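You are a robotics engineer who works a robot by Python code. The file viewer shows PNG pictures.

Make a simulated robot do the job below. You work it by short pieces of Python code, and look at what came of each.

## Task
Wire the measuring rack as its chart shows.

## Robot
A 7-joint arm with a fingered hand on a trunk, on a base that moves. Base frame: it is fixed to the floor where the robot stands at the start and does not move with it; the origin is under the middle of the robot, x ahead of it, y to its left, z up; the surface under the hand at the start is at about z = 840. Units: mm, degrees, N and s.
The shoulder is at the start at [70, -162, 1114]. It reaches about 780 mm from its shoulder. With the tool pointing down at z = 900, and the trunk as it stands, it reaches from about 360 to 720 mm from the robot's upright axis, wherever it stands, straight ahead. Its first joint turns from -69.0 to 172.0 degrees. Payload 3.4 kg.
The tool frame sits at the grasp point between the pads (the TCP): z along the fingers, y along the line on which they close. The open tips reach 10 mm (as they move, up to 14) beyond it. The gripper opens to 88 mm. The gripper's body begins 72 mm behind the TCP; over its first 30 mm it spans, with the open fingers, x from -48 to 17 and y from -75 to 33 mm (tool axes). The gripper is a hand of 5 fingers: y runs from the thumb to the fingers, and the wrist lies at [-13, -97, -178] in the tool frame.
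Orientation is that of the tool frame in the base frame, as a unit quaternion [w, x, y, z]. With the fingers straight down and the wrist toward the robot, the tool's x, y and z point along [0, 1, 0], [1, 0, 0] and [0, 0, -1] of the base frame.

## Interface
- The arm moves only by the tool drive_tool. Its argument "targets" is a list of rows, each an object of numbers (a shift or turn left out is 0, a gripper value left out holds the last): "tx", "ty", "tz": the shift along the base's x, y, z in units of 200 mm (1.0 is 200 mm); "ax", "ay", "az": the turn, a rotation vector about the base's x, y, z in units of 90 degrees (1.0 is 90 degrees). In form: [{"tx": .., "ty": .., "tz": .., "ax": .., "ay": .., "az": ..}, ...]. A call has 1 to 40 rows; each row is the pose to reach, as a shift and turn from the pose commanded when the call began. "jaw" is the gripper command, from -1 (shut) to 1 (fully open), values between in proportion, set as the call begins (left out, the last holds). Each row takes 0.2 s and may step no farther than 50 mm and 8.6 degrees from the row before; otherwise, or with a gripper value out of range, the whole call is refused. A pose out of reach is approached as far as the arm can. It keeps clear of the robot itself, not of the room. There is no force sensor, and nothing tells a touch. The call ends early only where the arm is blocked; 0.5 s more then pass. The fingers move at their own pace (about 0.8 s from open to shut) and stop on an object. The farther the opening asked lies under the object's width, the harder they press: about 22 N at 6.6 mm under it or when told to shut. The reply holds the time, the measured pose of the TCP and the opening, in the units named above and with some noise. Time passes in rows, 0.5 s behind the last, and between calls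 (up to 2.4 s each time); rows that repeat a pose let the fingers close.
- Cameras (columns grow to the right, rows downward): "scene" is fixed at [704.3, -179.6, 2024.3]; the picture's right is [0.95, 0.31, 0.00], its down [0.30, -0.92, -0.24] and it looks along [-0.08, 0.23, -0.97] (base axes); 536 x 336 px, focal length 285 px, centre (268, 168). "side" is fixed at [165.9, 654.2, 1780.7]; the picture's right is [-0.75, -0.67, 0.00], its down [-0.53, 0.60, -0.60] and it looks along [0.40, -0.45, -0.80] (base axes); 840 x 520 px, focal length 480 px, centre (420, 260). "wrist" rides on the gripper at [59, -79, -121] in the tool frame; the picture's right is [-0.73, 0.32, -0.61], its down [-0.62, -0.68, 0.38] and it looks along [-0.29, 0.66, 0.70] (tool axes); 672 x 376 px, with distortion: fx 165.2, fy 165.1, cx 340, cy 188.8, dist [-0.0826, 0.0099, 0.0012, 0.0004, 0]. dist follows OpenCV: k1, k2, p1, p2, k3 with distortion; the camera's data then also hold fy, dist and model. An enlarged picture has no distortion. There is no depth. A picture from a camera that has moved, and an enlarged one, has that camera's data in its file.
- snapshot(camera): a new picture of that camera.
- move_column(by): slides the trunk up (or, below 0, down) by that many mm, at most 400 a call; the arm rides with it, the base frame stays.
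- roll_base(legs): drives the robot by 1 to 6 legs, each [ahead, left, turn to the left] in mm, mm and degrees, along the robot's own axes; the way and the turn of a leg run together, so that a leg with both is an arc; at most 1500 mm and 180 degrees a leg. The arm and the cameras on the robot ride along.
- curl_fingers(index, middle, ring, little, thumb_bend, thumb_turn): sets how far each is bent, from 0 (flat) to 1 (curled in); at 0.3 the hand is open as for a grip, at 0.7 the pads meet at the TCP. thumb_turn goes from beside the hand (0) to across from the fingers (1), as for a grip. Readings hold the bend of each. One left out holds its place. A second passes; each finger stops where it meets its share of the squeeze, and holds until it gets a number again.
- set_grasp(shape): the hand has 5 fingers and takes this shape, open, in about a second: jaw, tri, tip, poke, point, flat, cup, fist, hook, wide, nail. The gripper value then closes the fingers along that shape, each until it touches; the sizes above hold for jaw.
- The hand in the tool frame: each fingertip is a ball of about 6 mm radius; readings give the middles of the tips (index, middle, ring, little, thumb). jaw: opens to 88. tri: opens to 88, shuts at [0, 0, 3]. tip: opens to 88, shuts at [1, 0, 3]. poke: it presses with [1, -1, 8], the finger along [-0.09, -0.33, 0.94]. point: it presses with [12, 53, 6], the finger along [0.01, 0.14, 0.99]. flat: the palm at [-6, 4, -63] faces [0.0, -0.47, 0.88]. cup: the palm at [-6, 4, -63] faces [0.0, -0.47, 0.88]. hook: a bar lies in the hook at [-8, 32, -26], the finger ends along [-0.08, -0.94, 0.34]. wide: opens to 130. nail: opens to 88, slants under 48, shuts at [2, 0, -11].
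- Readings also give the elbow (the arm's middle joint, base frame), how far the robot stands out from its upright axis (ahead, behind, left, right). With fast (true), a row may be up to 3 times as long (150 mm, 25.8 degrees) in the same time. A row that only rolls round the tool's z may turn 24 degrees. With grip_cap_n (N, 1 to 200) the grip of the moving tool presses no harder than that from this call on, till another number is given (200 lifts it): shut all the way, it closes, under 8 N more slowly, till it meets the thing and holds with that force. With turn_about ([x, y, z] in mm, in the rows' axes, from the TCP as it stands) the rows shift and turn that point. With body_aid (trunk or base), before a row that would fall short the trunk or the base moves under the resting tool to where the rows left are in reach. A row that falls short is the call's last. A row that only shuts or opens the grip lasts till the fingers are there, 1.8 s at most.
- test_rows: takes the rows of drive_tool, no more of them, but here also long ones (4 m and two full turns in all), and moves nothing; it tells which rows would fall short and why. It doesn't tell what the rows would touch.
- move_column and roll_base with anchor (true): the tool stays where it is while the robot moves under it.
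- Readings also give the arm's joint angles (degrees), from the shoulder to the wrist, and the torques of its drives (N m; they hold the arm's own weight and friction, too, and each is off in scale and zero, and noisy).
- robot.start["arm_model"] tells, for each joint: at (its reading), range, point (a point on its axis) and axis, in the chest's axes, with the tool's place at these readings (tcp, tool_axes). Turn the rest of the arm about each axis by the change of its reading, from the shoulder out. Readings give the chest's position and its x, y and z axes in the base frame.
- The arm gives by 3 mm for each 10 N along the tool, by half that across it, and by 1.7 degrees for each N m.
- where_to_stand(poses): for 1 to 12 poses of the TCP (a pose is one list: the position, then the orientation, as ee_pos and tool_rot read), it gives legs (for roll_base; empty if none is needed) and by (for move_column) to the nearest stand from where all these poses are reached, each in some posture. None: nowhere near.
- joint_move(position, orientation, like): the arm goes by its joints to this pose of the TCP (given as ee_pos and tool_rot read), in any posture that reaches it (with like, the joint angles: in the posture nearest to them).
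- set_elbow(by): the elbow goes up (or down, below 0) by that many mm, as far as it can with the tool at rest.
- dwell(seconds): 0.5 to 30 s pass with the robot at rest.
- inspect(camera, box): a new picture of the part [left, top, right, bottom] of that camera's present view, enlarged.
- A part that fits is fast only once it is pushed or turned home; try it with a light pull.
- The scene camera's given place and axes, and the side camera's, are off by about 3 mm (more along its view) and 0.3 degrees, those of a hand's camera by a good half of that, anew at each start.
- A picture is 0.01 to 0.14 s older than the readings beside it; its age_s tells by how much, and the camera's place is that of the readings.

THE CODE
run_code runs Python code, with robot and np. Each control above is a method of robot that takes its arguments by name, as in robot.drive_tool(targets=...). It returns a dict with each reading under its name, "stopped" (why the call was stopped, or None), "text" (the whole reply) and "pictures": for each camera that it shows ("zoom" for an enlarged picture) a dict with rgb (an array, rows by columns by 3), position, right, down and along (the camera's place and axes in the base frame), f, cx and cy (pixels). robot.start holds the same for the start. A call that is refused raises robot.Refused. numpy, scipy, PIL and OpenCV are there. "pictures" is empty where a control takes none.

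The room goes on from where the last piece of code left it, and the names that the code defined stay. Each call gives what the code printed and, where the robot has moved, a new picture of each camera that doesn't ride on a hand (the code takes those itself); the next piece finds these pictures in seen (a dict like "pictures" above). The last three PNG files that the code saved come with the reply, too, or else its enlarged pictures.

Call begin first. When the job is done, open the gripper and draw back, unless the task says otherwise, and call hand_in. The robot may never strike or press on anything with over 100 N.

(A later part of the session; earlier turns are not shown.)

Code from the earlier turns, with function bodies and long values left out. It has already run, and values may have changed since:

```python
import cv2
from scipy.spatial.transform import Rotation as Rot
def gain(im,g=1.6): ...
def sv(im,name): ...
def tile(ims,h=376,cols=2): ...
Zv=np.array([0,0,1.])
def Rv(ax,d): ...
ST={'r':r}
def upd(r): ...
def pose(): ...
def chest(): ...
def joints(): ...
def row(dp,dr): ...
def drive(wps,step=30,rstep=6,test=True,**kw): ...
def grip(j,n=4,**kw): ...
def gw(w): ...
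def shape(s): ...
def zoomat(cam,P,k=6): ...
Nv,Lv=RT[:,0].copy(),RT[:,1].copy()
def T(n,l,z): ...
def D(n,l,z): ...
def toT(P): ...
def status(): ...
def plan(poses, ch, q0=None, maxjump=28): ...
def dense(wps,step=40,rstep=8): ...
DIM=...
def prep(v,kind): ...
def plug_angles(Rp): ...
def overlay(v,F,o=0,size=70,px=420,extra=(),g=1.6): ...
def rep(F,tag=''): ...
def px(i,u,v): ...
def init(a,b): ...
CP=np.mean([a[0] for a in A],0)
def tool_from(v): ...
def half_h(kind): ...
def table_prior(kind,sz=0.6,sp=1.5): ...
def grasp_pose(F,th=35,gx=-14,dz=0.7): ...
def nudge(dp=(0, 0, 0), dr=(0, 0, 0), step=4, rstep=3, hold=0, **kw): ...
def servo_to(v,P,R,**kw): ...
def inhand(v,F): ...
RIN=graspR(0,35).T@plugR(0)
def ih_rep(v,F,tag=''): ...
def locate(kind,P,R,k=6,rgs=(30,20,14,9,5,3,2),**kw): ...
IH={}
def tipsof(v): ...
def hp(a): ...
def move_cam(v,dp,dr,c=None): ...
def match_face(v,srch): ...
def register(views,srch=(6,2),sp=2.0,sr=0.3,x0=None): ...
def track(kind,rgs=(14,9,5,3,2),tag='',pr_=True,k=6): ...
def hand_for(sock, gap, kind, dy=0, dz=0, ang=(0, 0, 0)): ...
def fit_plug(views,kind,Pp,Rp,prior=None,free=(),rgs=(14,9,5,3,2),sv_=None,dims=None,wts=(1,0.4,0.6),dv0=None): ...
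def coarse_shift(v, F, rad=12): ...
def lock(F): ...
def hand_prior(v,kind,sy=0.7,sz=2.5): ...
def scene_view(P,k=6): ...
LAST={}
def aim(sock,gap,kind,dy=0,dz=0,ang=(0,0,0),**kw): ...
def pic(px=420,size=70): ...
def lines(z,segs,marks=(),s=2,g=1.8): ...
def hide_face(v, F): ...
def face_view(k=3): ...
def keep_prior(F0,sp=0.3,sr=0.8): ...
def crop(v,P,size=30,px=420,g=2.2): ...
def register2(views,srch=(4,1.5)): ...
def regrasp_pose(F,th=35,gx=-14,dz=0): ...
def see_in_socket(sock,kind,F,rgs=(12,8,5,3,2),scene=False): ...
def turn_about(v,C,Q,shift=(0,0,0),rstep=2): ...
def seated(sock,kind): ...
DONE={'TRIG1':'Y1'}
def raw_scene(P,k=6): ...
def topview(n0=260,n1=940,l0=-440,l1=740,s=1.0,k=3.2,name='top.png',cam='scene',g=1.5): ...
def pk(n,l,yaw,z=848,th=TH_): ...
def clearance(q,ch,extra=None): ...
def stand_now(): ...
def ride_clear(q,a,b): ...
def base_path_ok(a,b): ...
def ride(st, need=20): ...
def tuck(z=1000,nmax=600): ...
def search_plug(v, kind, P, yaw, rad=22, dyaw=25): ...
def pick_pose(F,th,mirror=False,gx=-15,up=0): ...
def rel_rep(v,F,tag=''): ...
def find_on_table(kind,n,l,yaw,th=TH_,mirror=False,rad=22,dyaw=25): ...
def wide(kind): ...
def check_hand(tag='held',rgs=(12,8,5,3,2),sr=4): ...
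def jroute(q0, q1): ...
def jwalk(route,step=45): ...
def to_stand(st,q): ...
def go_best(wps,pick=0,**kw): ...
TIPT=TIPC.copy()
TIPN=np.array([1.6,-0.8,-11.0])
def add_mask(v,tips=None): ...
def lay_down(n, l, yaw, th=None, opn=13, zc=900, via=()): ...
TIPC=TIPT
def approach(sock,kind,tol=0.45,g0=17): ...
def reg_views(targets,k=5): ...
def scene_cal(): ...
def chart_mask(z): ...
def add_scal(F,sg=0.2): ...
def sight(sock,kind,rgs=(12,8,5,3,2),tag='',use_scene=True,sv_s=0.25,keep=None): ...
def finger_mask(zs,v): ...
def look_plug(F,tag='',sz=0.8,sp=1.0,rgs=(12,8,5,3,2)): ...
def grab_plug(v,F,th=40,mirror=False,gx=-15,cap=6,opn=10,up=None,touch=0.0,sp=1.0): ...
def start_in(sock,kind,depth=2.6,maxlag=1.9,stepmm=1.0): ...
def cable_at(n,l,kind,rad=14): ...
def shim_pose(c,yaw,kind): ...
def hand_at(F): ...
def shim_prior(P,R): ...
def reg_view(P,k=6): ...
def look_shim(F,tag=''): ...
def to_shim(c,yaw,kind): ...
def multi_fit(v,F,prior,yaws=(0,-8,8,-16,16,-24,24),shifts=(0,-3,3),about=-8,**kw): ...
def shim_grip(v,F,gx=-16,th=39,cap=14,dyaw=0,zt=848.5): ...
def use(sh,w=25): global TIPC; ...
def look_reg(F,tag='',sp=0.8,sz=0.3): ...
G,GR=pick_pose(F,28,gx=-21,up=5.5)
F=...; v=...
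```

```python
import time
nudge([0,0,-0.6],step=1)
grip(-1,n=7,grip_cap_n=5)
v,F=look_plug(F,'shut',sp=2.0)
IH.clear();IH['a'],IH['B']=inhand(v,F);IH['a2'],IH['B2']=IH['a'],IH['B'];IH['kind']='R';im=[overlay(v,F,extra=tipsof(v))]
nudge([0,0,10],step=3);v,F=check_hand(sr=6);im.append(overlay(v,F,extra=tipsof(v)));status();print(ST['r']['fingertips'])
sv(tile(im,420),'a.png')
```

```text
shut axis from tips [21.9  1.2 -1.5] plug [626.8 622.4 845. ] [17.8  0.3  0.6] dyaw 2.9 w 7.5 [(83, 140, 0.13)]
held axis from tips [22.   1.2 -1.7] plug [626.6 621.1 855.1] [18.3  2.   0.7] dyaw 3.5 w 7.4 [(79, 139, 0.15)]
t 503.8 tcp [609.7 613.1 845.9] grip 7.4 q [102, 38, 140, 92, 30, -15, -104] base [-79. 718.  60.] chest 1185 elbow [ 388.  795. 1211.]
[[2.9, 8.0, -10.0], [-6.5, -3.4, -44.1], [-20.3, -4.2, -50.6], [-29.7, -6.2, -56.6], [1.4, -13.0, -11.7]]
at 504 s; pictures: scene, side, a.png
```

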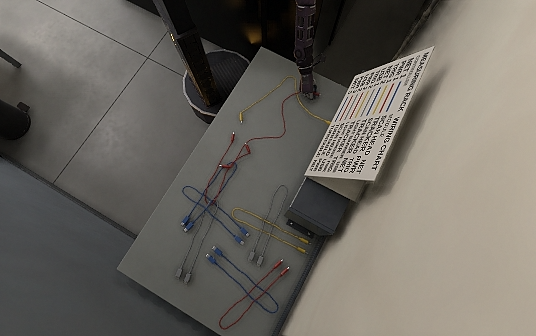

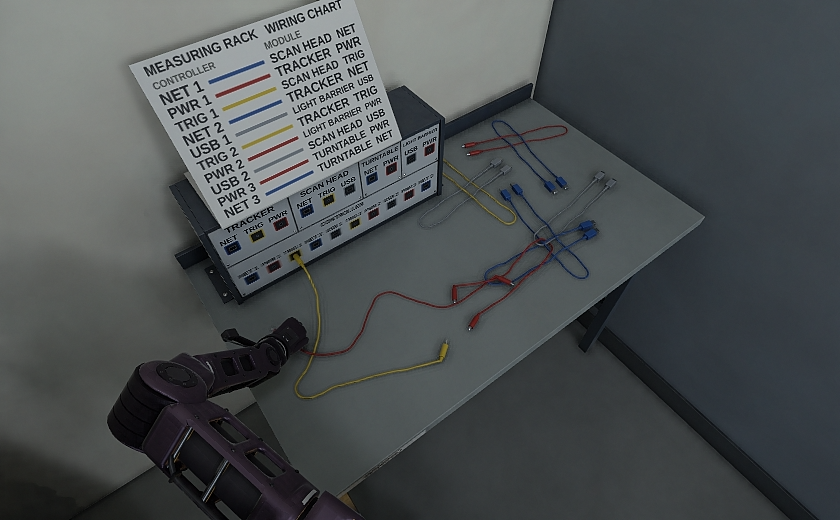

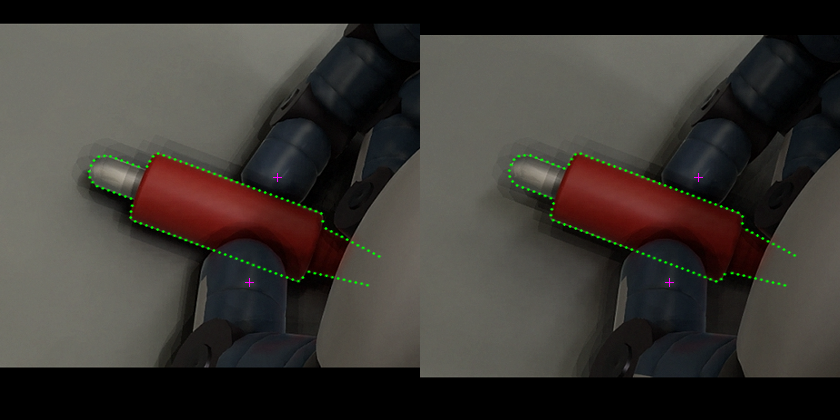

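```python
im=[]
for cap in (10,15):
    grip(-1,n=4,grip_cap_n=cap);v,F=check_hand(f'cap{cap}',sr=6);im.append(overlay(v,F,extra=tipsof(v)));print(ST['r']['fingertips'][0],ST['r']['fingertips'][4])
sv(tile(im,420),'a.png')
print(RIN, RIN.T@(IH['a']-TIPC))
```

```text
cap10 axis from tips [22.   0.6 -2.3] plug [626.6 621.5 854.3] [20.1  1.9  0.8] dyaw 5.3 w 6.2 [(84, 140, 0.13)]
[2.9, 8.0, -10.0] [0.5, -13.0, -11.0]
cap15 axis from tips [22.3  0.8 -1.7] plug [627.  621.1 855.3] [18.6  2.8  1.1] dyaw 3.8 w 6.2 [(79, 140, 0.11)]
[2.9, 7.4, -10.7] [2.0, -12.6, -12.1]
[[ 0.81915204  0.          0.57357644]
 [-0.         -1.          0.        ]
 [ 0.57357644 -0.         -0.81915204]] [22.14079602  2.27589866  2.08711408]
at 506 s; pictures: scene, side, a.png
```

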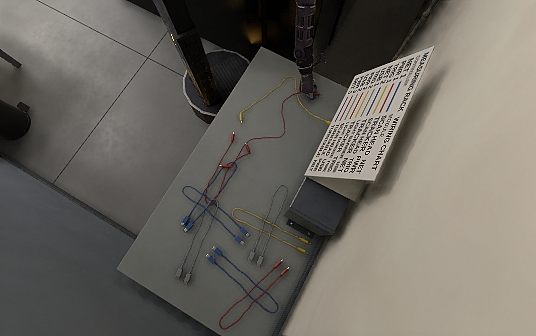

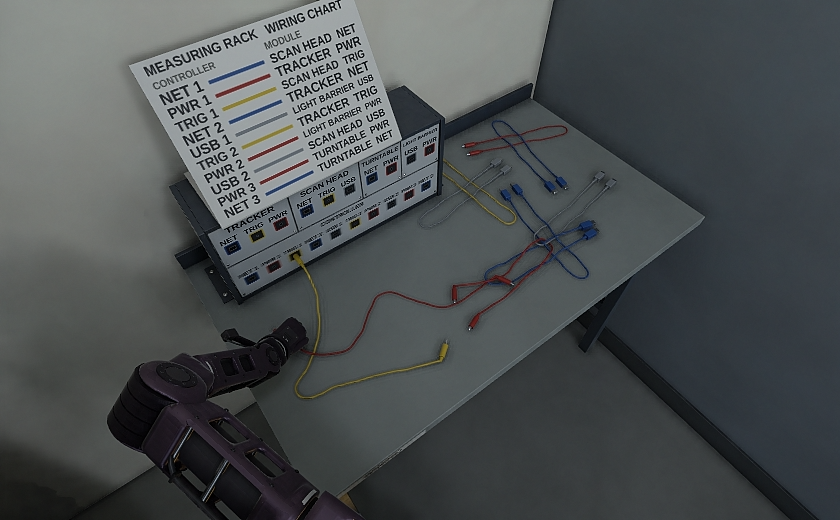

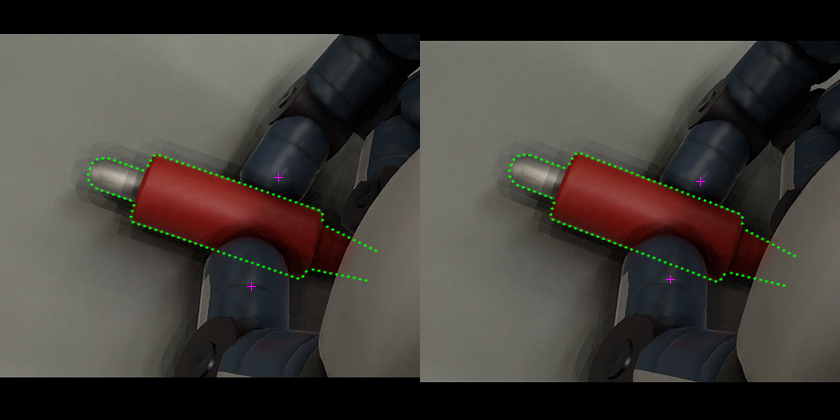

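```python
def hand_prior(v,kind,sy=0.7,sz=2.5):
    p,R=tool_from(v);ft=np.array(ST['r']['fingertips'])
    if ST['r']['shape']=='nail': c=p+R@np.array([0.8,0.5*(-0.8)+0.5*(ft[0,1]+ft[4,1])/2,-9.7])
    else: c=p+R@np.array([0.8,0.5*(-0.7)+0.5*(ft[0,1]+ft[4,1])/2,2.6])
    Q=R@RIN
    def f(P,Rp):
        ax=Rp[:,0];x=P+ax*((c-P)@ax);e=Q.T@(x-c);return [e[1]/sy,e[2]/sz]
    return f
IH['a2'],IH['B2']=IH['a'],IH['B']
P,R=hand_for('PWR1',20,'R');p,Q=pose()
print(plan(dense([(p,Q),(P,R),hand_for('PWR1',-9,'R')]),chest(),joints())[0])
drive([(p+Zv*25+Nv*8,Q),(P-Nv*12,R),(P,R)],step=10,rstep=3)
sight('PWR1','R');sv(tile(pic(),420),'a.png');status()
```

```text
2.5611103451686095
 tip [-19.4    0.3   -0.39] ang [-0.5  1.2 -0.3] | hand [22.2  1.9  2. ] [ 3.4 10.7  0.2] w 6.2 | reg (15, 0.21) fit [(79, 140, 0.13), (45, 99, 0.21)] ds [-0.2  0.   0. ] r 5.92
t 509.1 tcp [700.5 548.  890.4] grip 6.2 q [82, 43, 120, 50, 37, 34, -82] base [-79. 718.  60.] chest 1185 elbow [ 397.  763. 1142.]
at 509 s; pictures: scene, side, a.png
```

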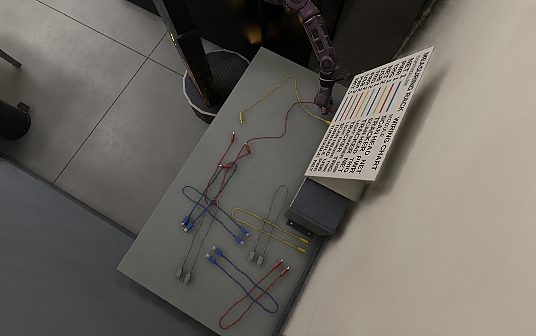

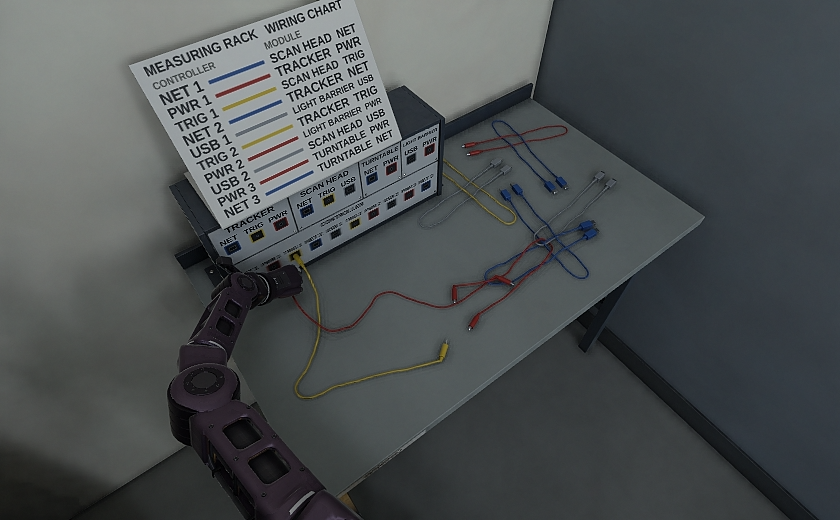

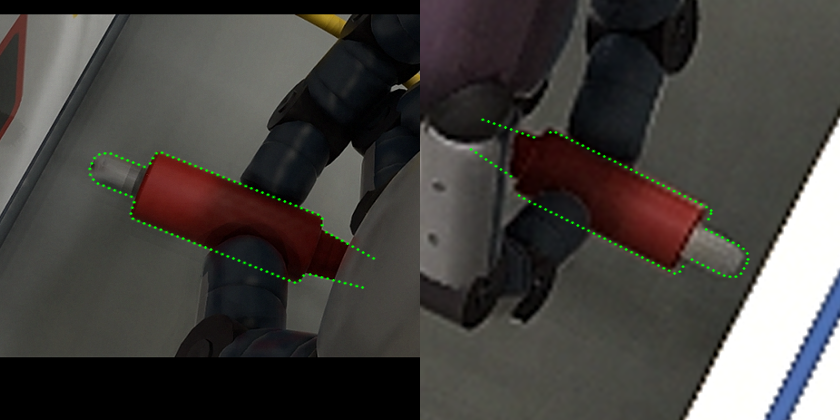

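```python
tip=approach('PWR1','R',tol=0.25)
sv(tile(pic()+[gain(cv2.resize(LAST['va']['rgb'],(751,420)))[:, 150:570]],420),'a.png');status()
p,R=tool_from(LAST['v']);print('cam',toT(p+R@CP))
```

```text
tip [-17.19   0.02   0.41] ang [0.3 0.4 0.2] | hand [22.2  1.9  2.2] [ 3.6 11.1  0. ] w 6.2 | reg (14, 0.21) fit [(81, 138, 0.16), (42, 99, 0.17)] ds [-0.1  0.   0. ] r 5.92
 tip [-3.02 -0.02 -0.06] ang [ 0.  -0.1 -0.1] | hand [22.2  2.   2.3] [ 3.7 11.3 -0. ] w 6.2 | reg (4, 0.13) fit [(84, 138, 0.18)]
t 511.1 tcp [715.8 549.6 888.9] grip 6.2 q [78, 48, 121, 37, 36, 43, -79] base [-79. 718.  60.] chest 1185 elbow [ 400.  732. 1132.]
cam [ 727.81161653  630.37356904 1024.64667595]
at 511 s; pictures: scene, side, a.png
```

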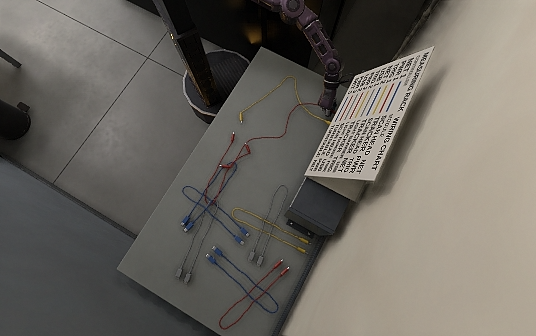

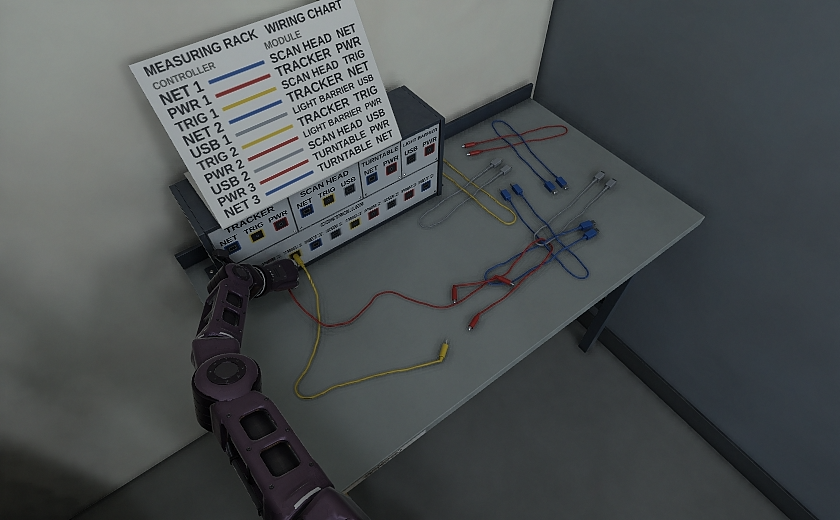

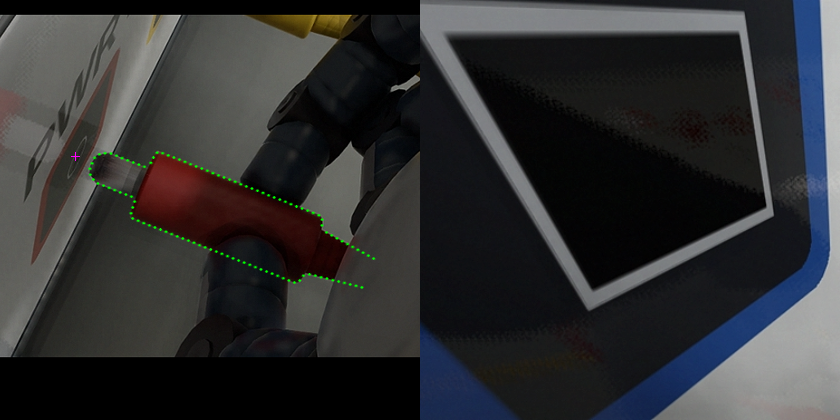

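```python
ims,lag=start_in('PWR1','R',depth=4.0,maxlag=1.9)
sv(tile(ims[-4:],420),'a.png');status();print(lag)
p,R=tool_from(LAST['v']);print('cam',toT(p+R@CP))
```

```text
cmd 0.3 tip [ 0.35  0.09 -0.48] ang [ 0.3  0.2 -0.1] | hand [22.   2.1  2.3] [ 3.9 11.4 -0.1] w 6.2 | reg (0, None) fit [(73, 138, 0.16)]
cmd 1.3 tip [0.01 0.22 1.29] ang [0.  0.2 0.1] | hand [21.8  1.9  2.2] [ 3.7 11.4 -0. ] w 6.2 | reg (0, None) fit [(68, 138, 0.12)]
cmd 2.3 tip [ 1.79  0.28 -0.98] ang [ 1.3 -0.3  0. ] | hand [21.3  2.3  1.9] [ 4.9 11.  -0.3] w 6.0 | reg (0, None) fit [(67, 138, 0.16)]
t 513.4 tcp [721.8 548.1 890.9] grip 6.0 q [75, 50, 121, 31, 36, 46, -77] base [-79. 718.  60.] chest 1185 elbow [ 400.  717. 1125.]
0.5096543463648002
cam [ 733.43600807  629.86243489 1024.07551823]
at 514 s; pictures: scene, side, a.png
```

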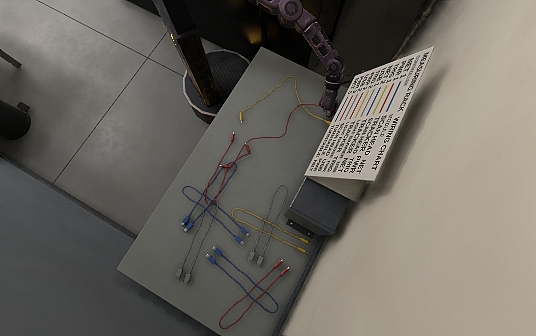

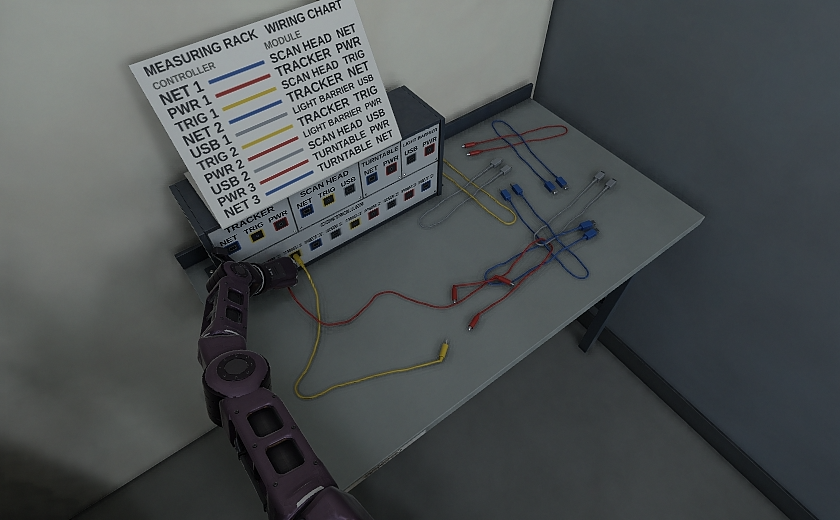

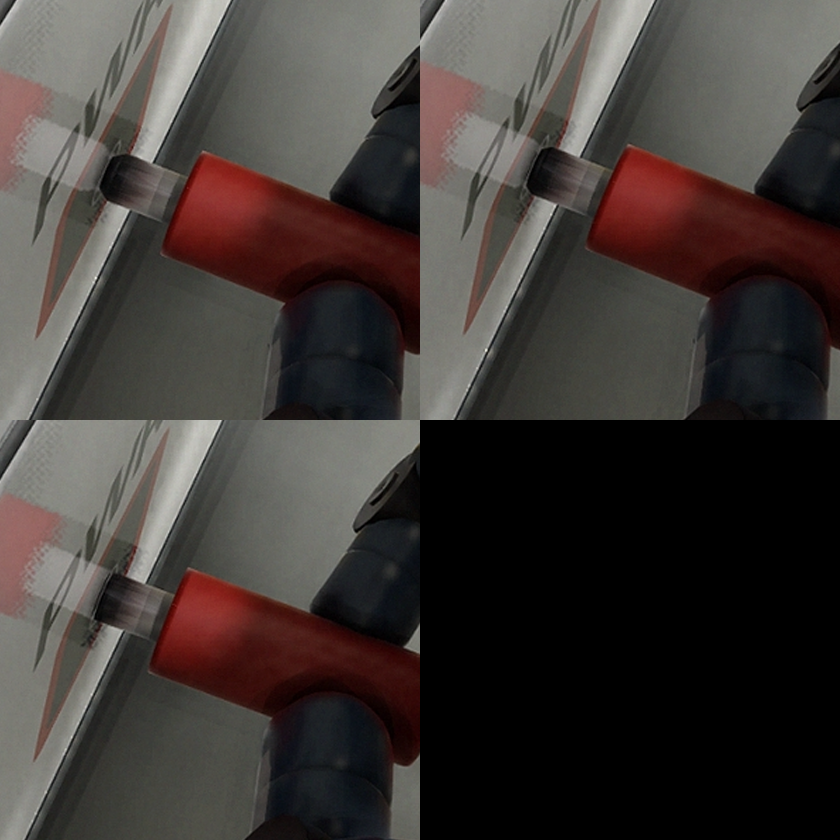

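```python
ims=[]
for k in range(2):
    nudge(D(1,0,0),step=1)
    tip,an=sight('PWR1','R',use_scene=False,keep=(0.6,2));ims.append(crop(LAST['v'],LAST['F']['P']+Nv*2,45))
    h=RIN.T@(IH['a']-TIPC)
    if h[0]<20.3: break
sv(tile(ims[-4:],420),'a.png');status();print(ST['r']['fingertips'])
p,R=tool_from(LAST['v']);print('cam',toT(p+R@CP))
```

```text
tip [ 1.6   0.06 -0.19] ang [2.1 0.1 0.2] | hand [20.9  2.3  1.7] [ 5.7 11.3 -0.3] w 5.1 | reg (0, None) fit [(64, 139, 0.14)]
 tip [ 1.94 -0.68  0.21] ang [ 1.9 -0.2  0.1] | hand [20.7  2.3  1.6] [ 5.5 10.8 -0.2] w 5.1 | reg (0, None) fit [(69, 140, 0.15)]
t 514.7 tcp [723.4 548.7 890.7] grip 5.1 q [74, 51, 121, 28, 36, 47, -76] base [-79. 718.  60.] chest 1184 elbow [ 400.  716. 1122.]
[[3.0, 6.8, -10.1], [-6.6, -2.5, -48.8], [-21.4, -2.1, -56.3], [-31.1, -5.4, -59.1], [1.6, -11.6, -12.2]]
cam [ 733.63091586  628.88386665 1025.37591411]
at 515 s; pictures: scene, side, a.png
```

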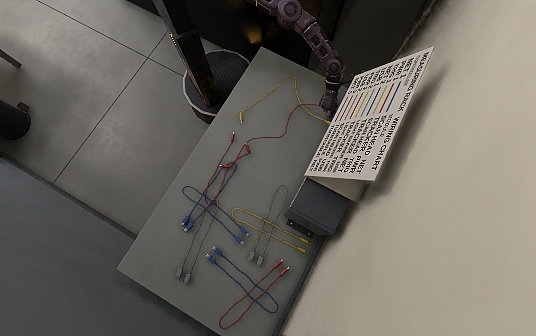

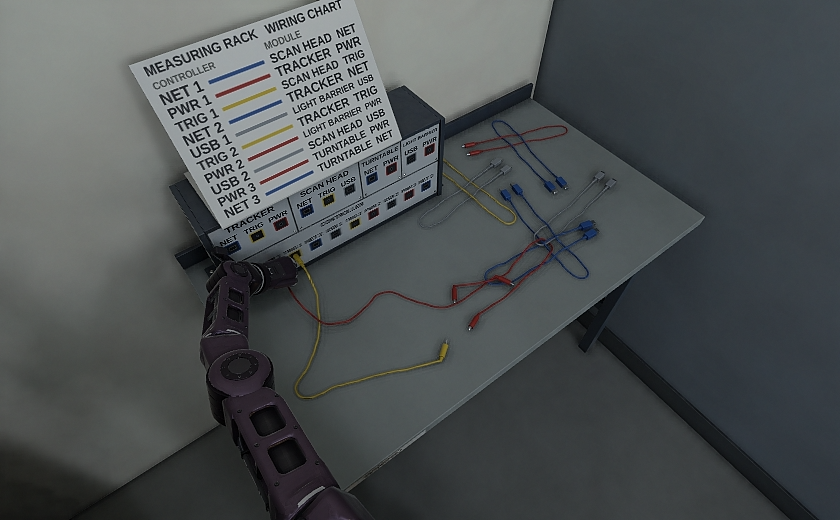

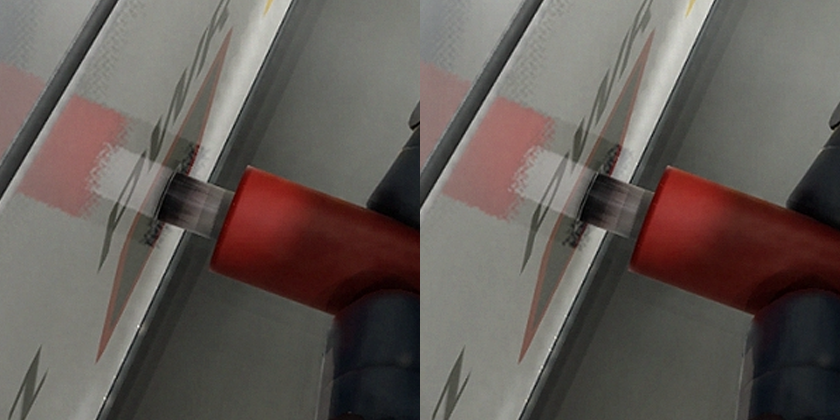

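```python
def pivot_hand(deg,rstep=2):
    p,R=pose();ft=np.array(ST['r']['fingertips']);C=p+R@((ft[0]+ft[4])/2);w=-Lv*deg;n=int(np.ceil(abs(deg)/rstep));rows=[]
    for i in range(1,n+1):
        q=Rot.from_rotvec(np.radians(w)*i/n).as_matrix();rows.append(row(C+q@(p-C)-p,w*i/n))
    return upd(robot.drive_tool(targets=rows))
def resight(sock,kind,dth=0,tag=''):
    # the plug stayed in the socket while the hand turned by dth about the pinch
    if dth:
        q=Rv([0,1,0],dth);ft=np.array(ST['r']['fingertips']);C=(ft[0]+ft[4])/2
        p,R=pose();Qw=R.T@Rv(Lv,dth)@R;IH['a']=C+Qw@(IH['a']-C);IH['B']=Qw@IH['B']
    IH['a2'],IH['B2']=IH['a'],IH['B']
    return sight(sock,kind,use_scene=False,keep=(0.8,3),tag=tag)
ims=[]
pivot_hand(3);resight('PWR1','R',1.5);ims.append(crop(LAST['v'],LAST['F']['P']-Nv*8,60))
pivot_hand(3);resight('PWR1','R',2.5);ims.append(crop(LAST['v'],LAST['F']['P']-Nv*8,60))
sv(tile(ims+pic(),420),'a.png');status();print(ST['r']['fingertips'])
p,R=tool_from(LAST['v']);print('cam',toT(p+R@CP))
```

```text
tip [2.9  0.09 0.62] ang [0.9 1.3 0. ] | hand [21.3  2.   1.4] [4.3 9.8 0.1] w 5.1 | reg (5, 0.25) fit [(62, 140, 0.1)]
 tip [3.04 0.51 0.99] ang [0.6 2.3 0.1] | hand [21.6  1.8  0.5] [4.1 7.6 0.3] w 5.1 | reg (10, 0.15) fit [(64, 140, 0.12)]
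t 516.3 tcp [724.1 550.3 890.9] grip 5.1 q [78, 46, 120, 41, 37, 36, -77] base [-79. 718.  60.] chest 1184 elbow [ 400.  744. 1126.]
[[3.0, 6.8, -10.1], [-6.6, -2.5, -48.8], [-21.4, -2.1, -56.3], [-31.1, -5.4, -59.1], [2.2, -11.4, -11.7]]
cam [ 721.28339391  631.19785523 1025.23744081]
at 516 s; pictures: scene, side, a.png
```

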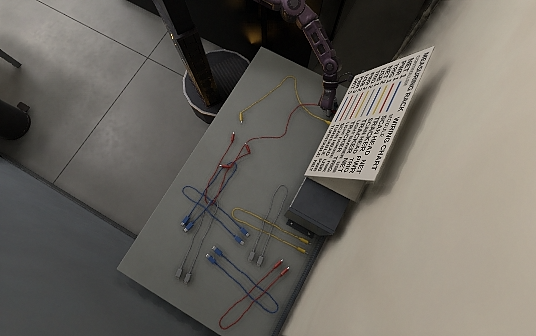

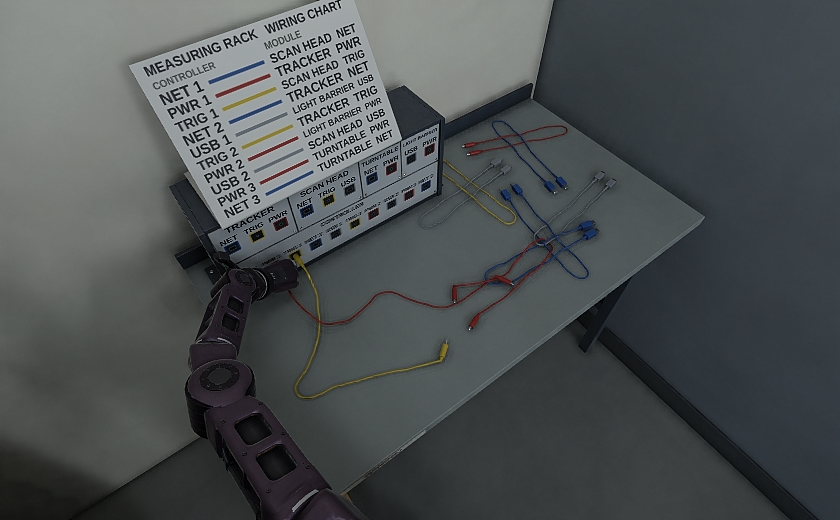

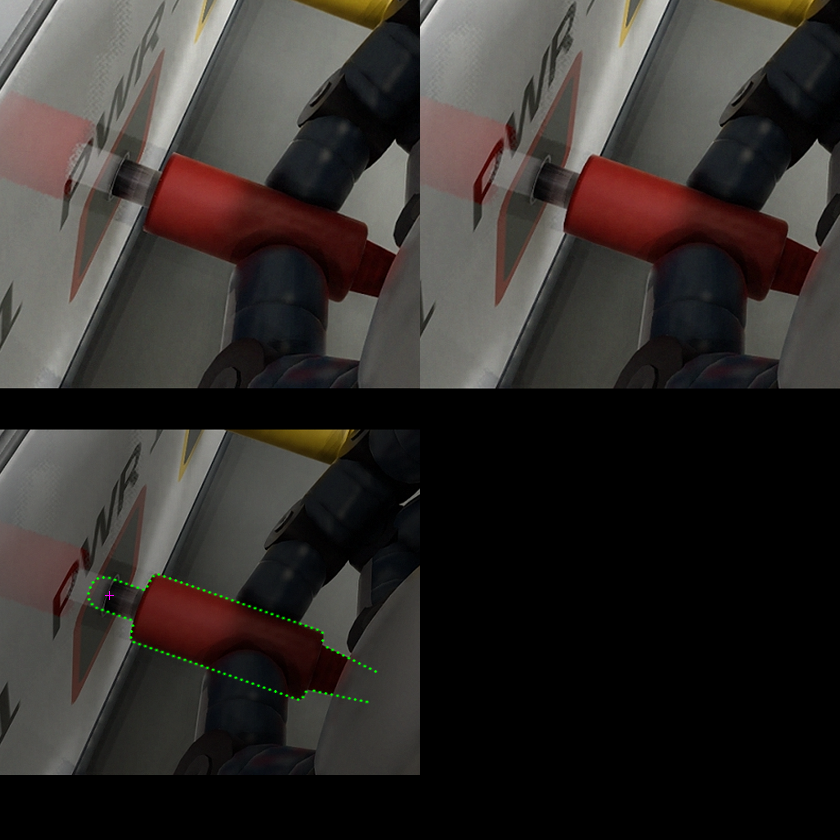

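```python
def push_steps(sock,kind,n=6,st=1.5,slip=3.5,camlim=736):
    ims=[];h0=RIN.T@(IH['a']-TIPC);pl=DIM[kind]['pl'];cmd=0
    for k in range(n):
        nudge(D(st,0,0),step=1);cmd+=st
        tip,an=resight(sock,kind,tag=f'+{cmd:.1f}');h=RIN.T@(IH['a']-TIPC);ims.append(crop(LAST['v'],LAST['F']['P']-Nv*8,60))
        p,R=tool_from(LAST['v'])
        if h0[0]-h[0]>slip or np.abs(h-h0)[1:].max()>2.5 or LAST['F']['info'][0][0]<20 or toT(p+R@CP)[0]+st>camlim or tip[0]>pl-0.3: break
    return ims
pivot_hand(2);resight('PWR1','R',2)
ims=push_steps('PWR1','R',n=6)
sv(tile(ims[-4:],420),'a.png');status();print(ST['r']['fingertips'])
p,R=tool_from(LAST['v']);print('cam',toT(p+R@CP))
```

```text
tip [3.09 0.45 0.83] ang [1.2 1.8 0.1] | hand [21.6  2.1 -0.4] [4.6 5.  0.4] w 4.8 | reg (11, 0.13) fit [(62, 139, 0.12)]
+1.5 tip [3.16 0.42 0.77] ang [1.4 1.6 0.2] | hand [21.3  2.1 -0.6] [4.9 4.8 0.4] w 5.5 | reg (11, 0.16) fit [(57, 139, 0.11)]
+3.0 tip [3.59 0.44 0.81] ang [1.5 1.3 0.4] | hand [21.   2.1 -0.9] [5.1 4.4 0.6] w 5.6 | reg (11, 0.13) fit [(58, 139, 0.12)]
+4.5 tip [4.27 0.25 0.54] ang [2.  1.2 0.5] | hand [20.4  2.1 -1.1] [5.6 4.3 0.8] w 5.4 | reg (11, 0.16) fit [(57, 139, 0.11)]
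+6.0 tip [4.84 0.39 0.63] ang [2.8 0.5 0.8] | hand [19.9  2.3 -1.5] [6.3 3.7 0.9] w 5.5 | reg (10, 0.16) fit [(51, 139, 0.11)]
+7.5 tip [7.22 0.16 0.19] ang [2.6 0.8 1. ] | hand [19.8  2.1 -1.3] [6.  4.1 1. ] w 5.5 | reg (6, 0.13) fit [(43, 139, 0.11)]
+9.0 tip [9.12 0.35 0.28] ang [1.8 1.  1.1] | hand [20.2  1.9 -1.3] [5.2 4.4 1.1] w 5.2 | reg (5, 0.08) fit [(42, 140, 0.12)]
t 521.2 tcp [731.8 548.6 891.2] grip 5.2 q [75, 47, 120, 37, 38, 36, -73] base [-79. 718.  60.] chest 1184 elbow [ 396.  732. 1120.]
[[3.0, 6.8, -10.1], [-6.6, -2.5, -48.8], [-21.4, -2.1, -56.3], [-31.1, -5.4, -59.1], [1.8, -13.1, -12.1]]
cam [ 724.45672328  630.30348201 1025.85174223]
at 521 s; pictures: scene, side, a.png
```

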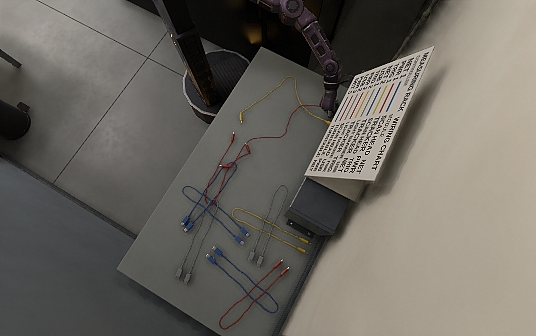

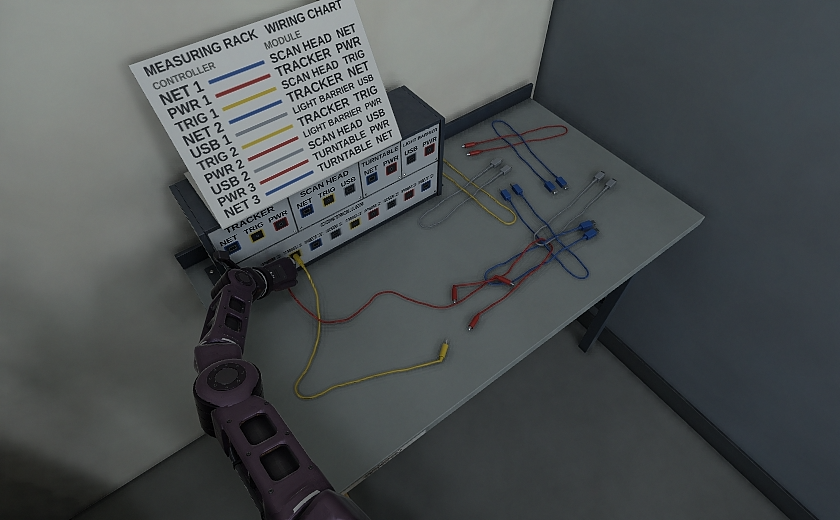

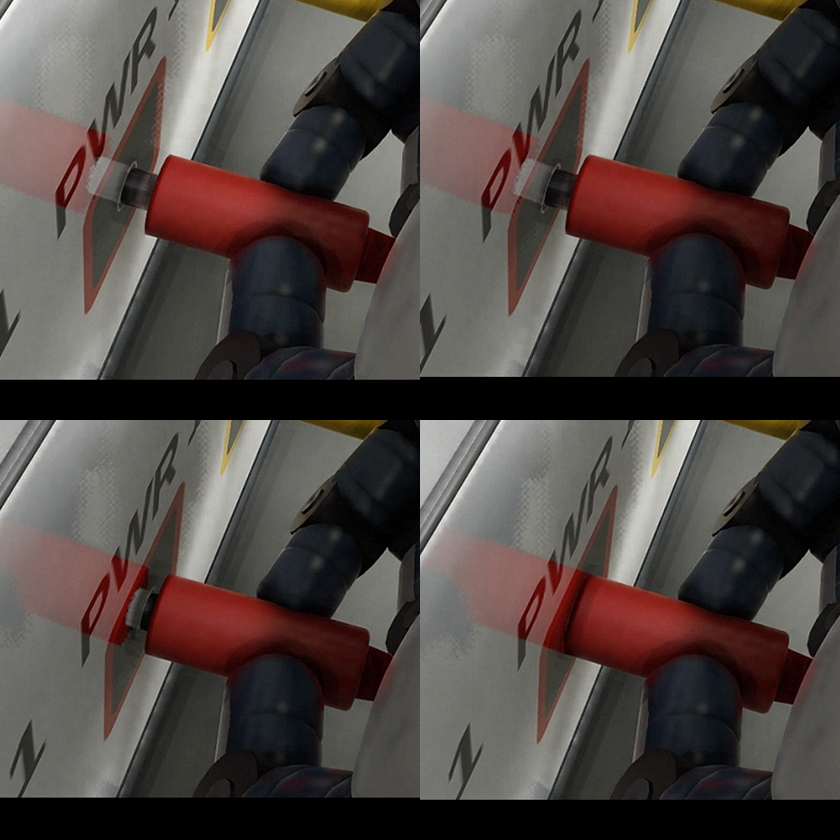

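```python
ims=[]
nudge(D(1,0,0),step=1);resight('PWR1','R',tag='+1')
nudge(D(-6,0,0),step=1.5);resight('PWR1','R',tag='-5')
nudge(D(-2,0,0),step=1);resight('PWR1','R',tag='-7');ims.append(crop(LAST['v'],LAST['F']['P']-Nv*8,60))
nudge(D(-1,0,0),step=1);resight('PWR1','R',tag='-8');ims.append(crop(LAST['v'],LAST['F']['P']-Nv*8,60))
sv(tile(ims,420),'a.png')
```

```text
+1 tip [ 9.17  0.12 -0.01] ang [0.9 0.2 1.2] | hand [20.   1.7 -1.5] [4.3 3.6 1.2] w 5.2 | reg (5, 0.07) fit [(40, 140, 0.11)]
-5 tip [8.88 0.16 0.3 ] ang [0.9 2.5 0.9] | hand [21.7  1.6 -0.9] [4.2 5.9 1. ] w 4.8 | reg (6, 0.14) fit [(43, 140, 0.19)]
-7 tip [ 8.96 -0.23 -0.1 ] ang [-0.   3.5  0.7] | hand [23.4  1.4 -0.7] [3.4 6.7 0.9] w 4.7 | reg (10, 0.18) fit [(51, 140, 0.21)]
-8 tip [8.93 0.18 0.69] ang [-0.7  4.7  0.7] | hand [23.4  1.3 -0. ] [2.7 8.  0.9] w 4.9 | reg (10, 0.14) fit [(52, 140, 0.15)]
at 525 s; pictures: scene, side, a.png
```

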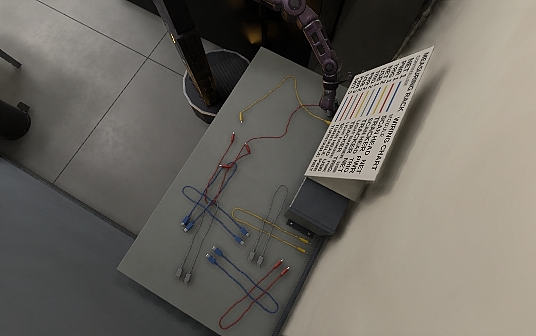

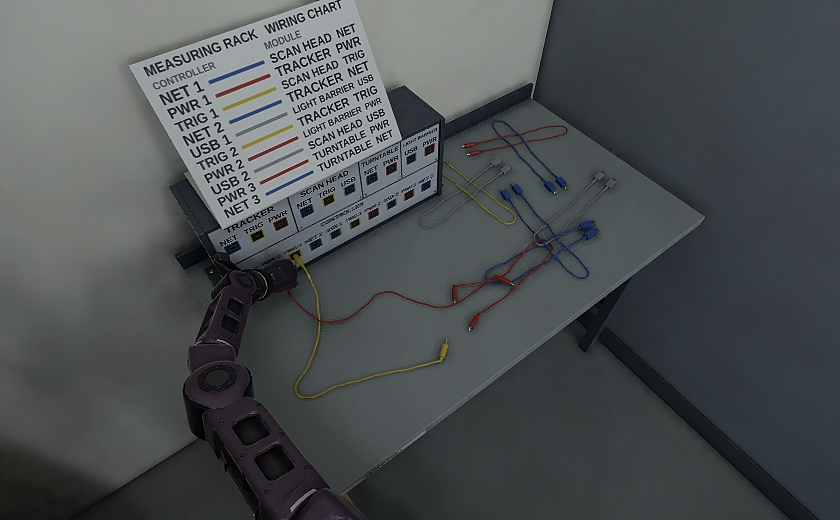

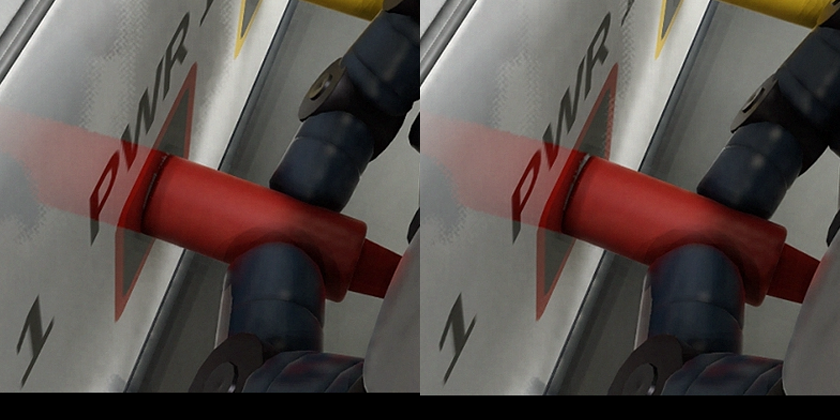

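```python
nudge(D(4.5,0,0.5),step=1.5);resight('PWR1','R',tag='home')
grip(gw(24),n=4,grip_cap_n=200);nudge(D(-10,0,22),step=6);nudge(D(-15,0,10),step=8)
v,F=seated('PWR1','R');im=[overlay(v,F)]
DONE['PWR1']='R2'
nudge(D(-60,0,60),step=20)
im.append(add_scal(F))
sv(tile(im,420),'a.png');status()
```

```text
home tip [12.04  0.76  1.02] ang [1.  2.9 0.8] | hand [24.8  2.3 -0.9] [4.4 6.4 0.8] w 4.9 | reg (5, 0.06) fit [(39, 141, 0.15)]
PWR1: gap 0.14 ang [-0.6  1.1 -0. ] reg (28, 0.12) fit [(95, 144, 0.08)]
scene offset [-0.74  0.63  0.07] [(41, 100, 0.2)]
scene cal [-0.38 -1.23 -6.38 -0.13 -0.1  -0.69] res [[-0.18, 0.38], [1.14, 0.35], [-0.03, -0.13], [-0.27, -0.18], [0.23, 0.73]]
t 531.4 tcp [647.2 550.  983.9] grip 24.6 q [110, 32, 114, 87, 35, 13, -96] base [-79. 718.  60.] chest 1183 elbow [ 377.  806. 1260.]
at 531 s; pictures: scene, side, a.png
```

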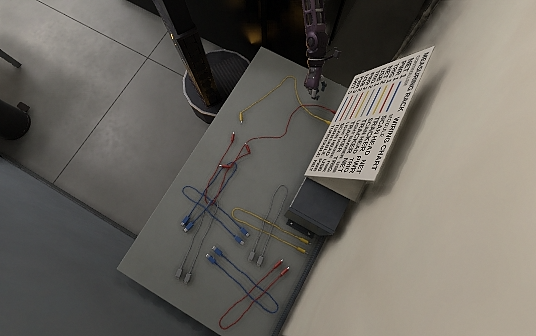

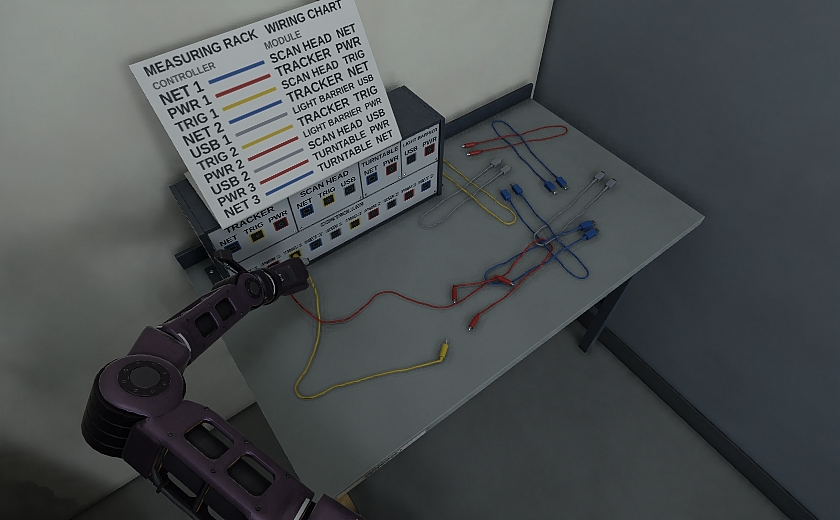

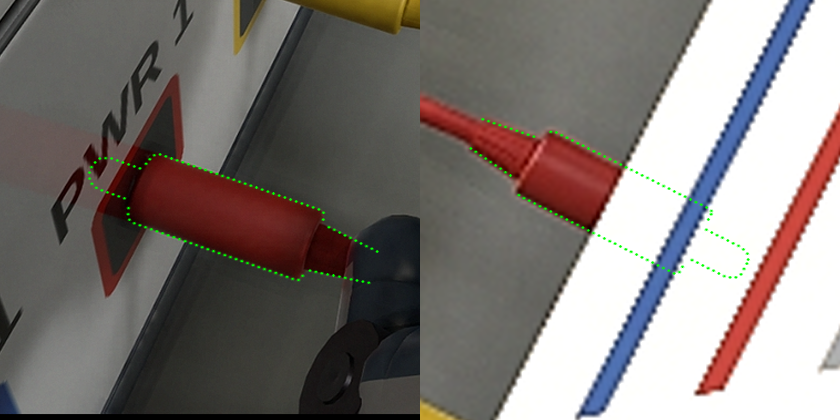

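```python
topview(s=1.0)
```

```text
at 531 s; pictures: top.png
```

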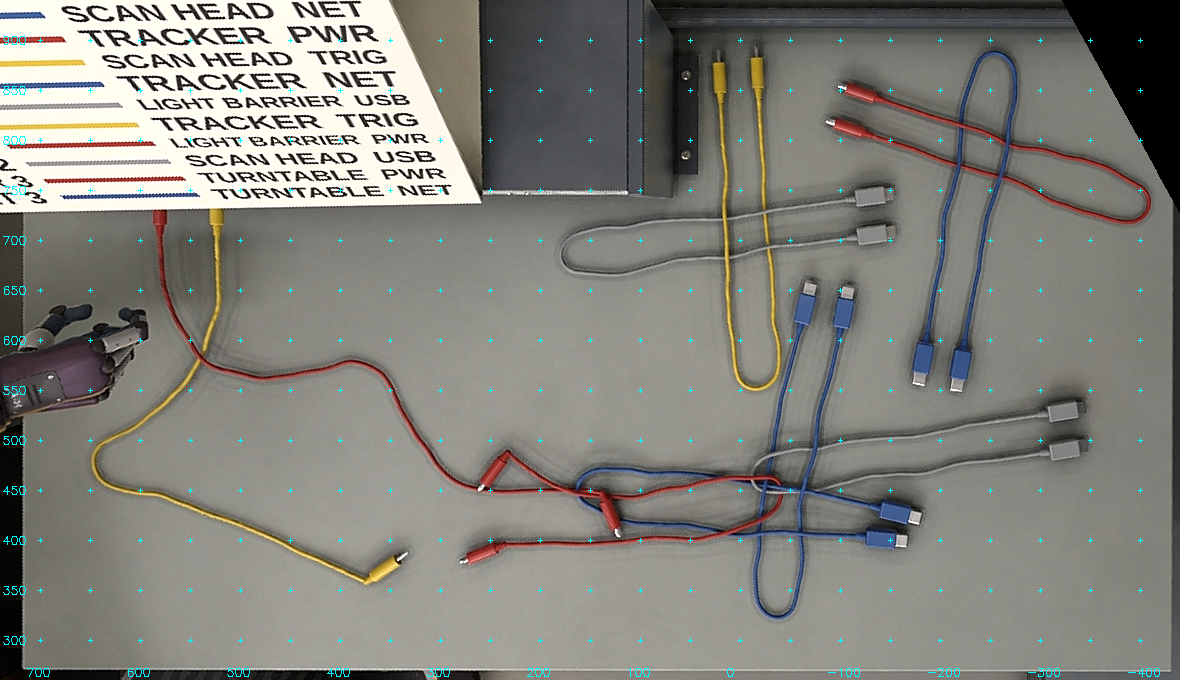

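```python
topview(350,540,-140,300,s=0.33,k=6,name='a.png',g=1.7)
topview(640,900,-330,70,s=0.36,k=6,name='b.png',g=1.7)
z=zoomat('side',T(450,40,842),6);z2=zoomat('side',T(450,170,842),6);sv(np.vstack([gain(z['rgb'],2),gain(z2['rgb'],2)]),'c.png')
```

```text
at 531 s; pictures: a.png, b.png, c.png
```

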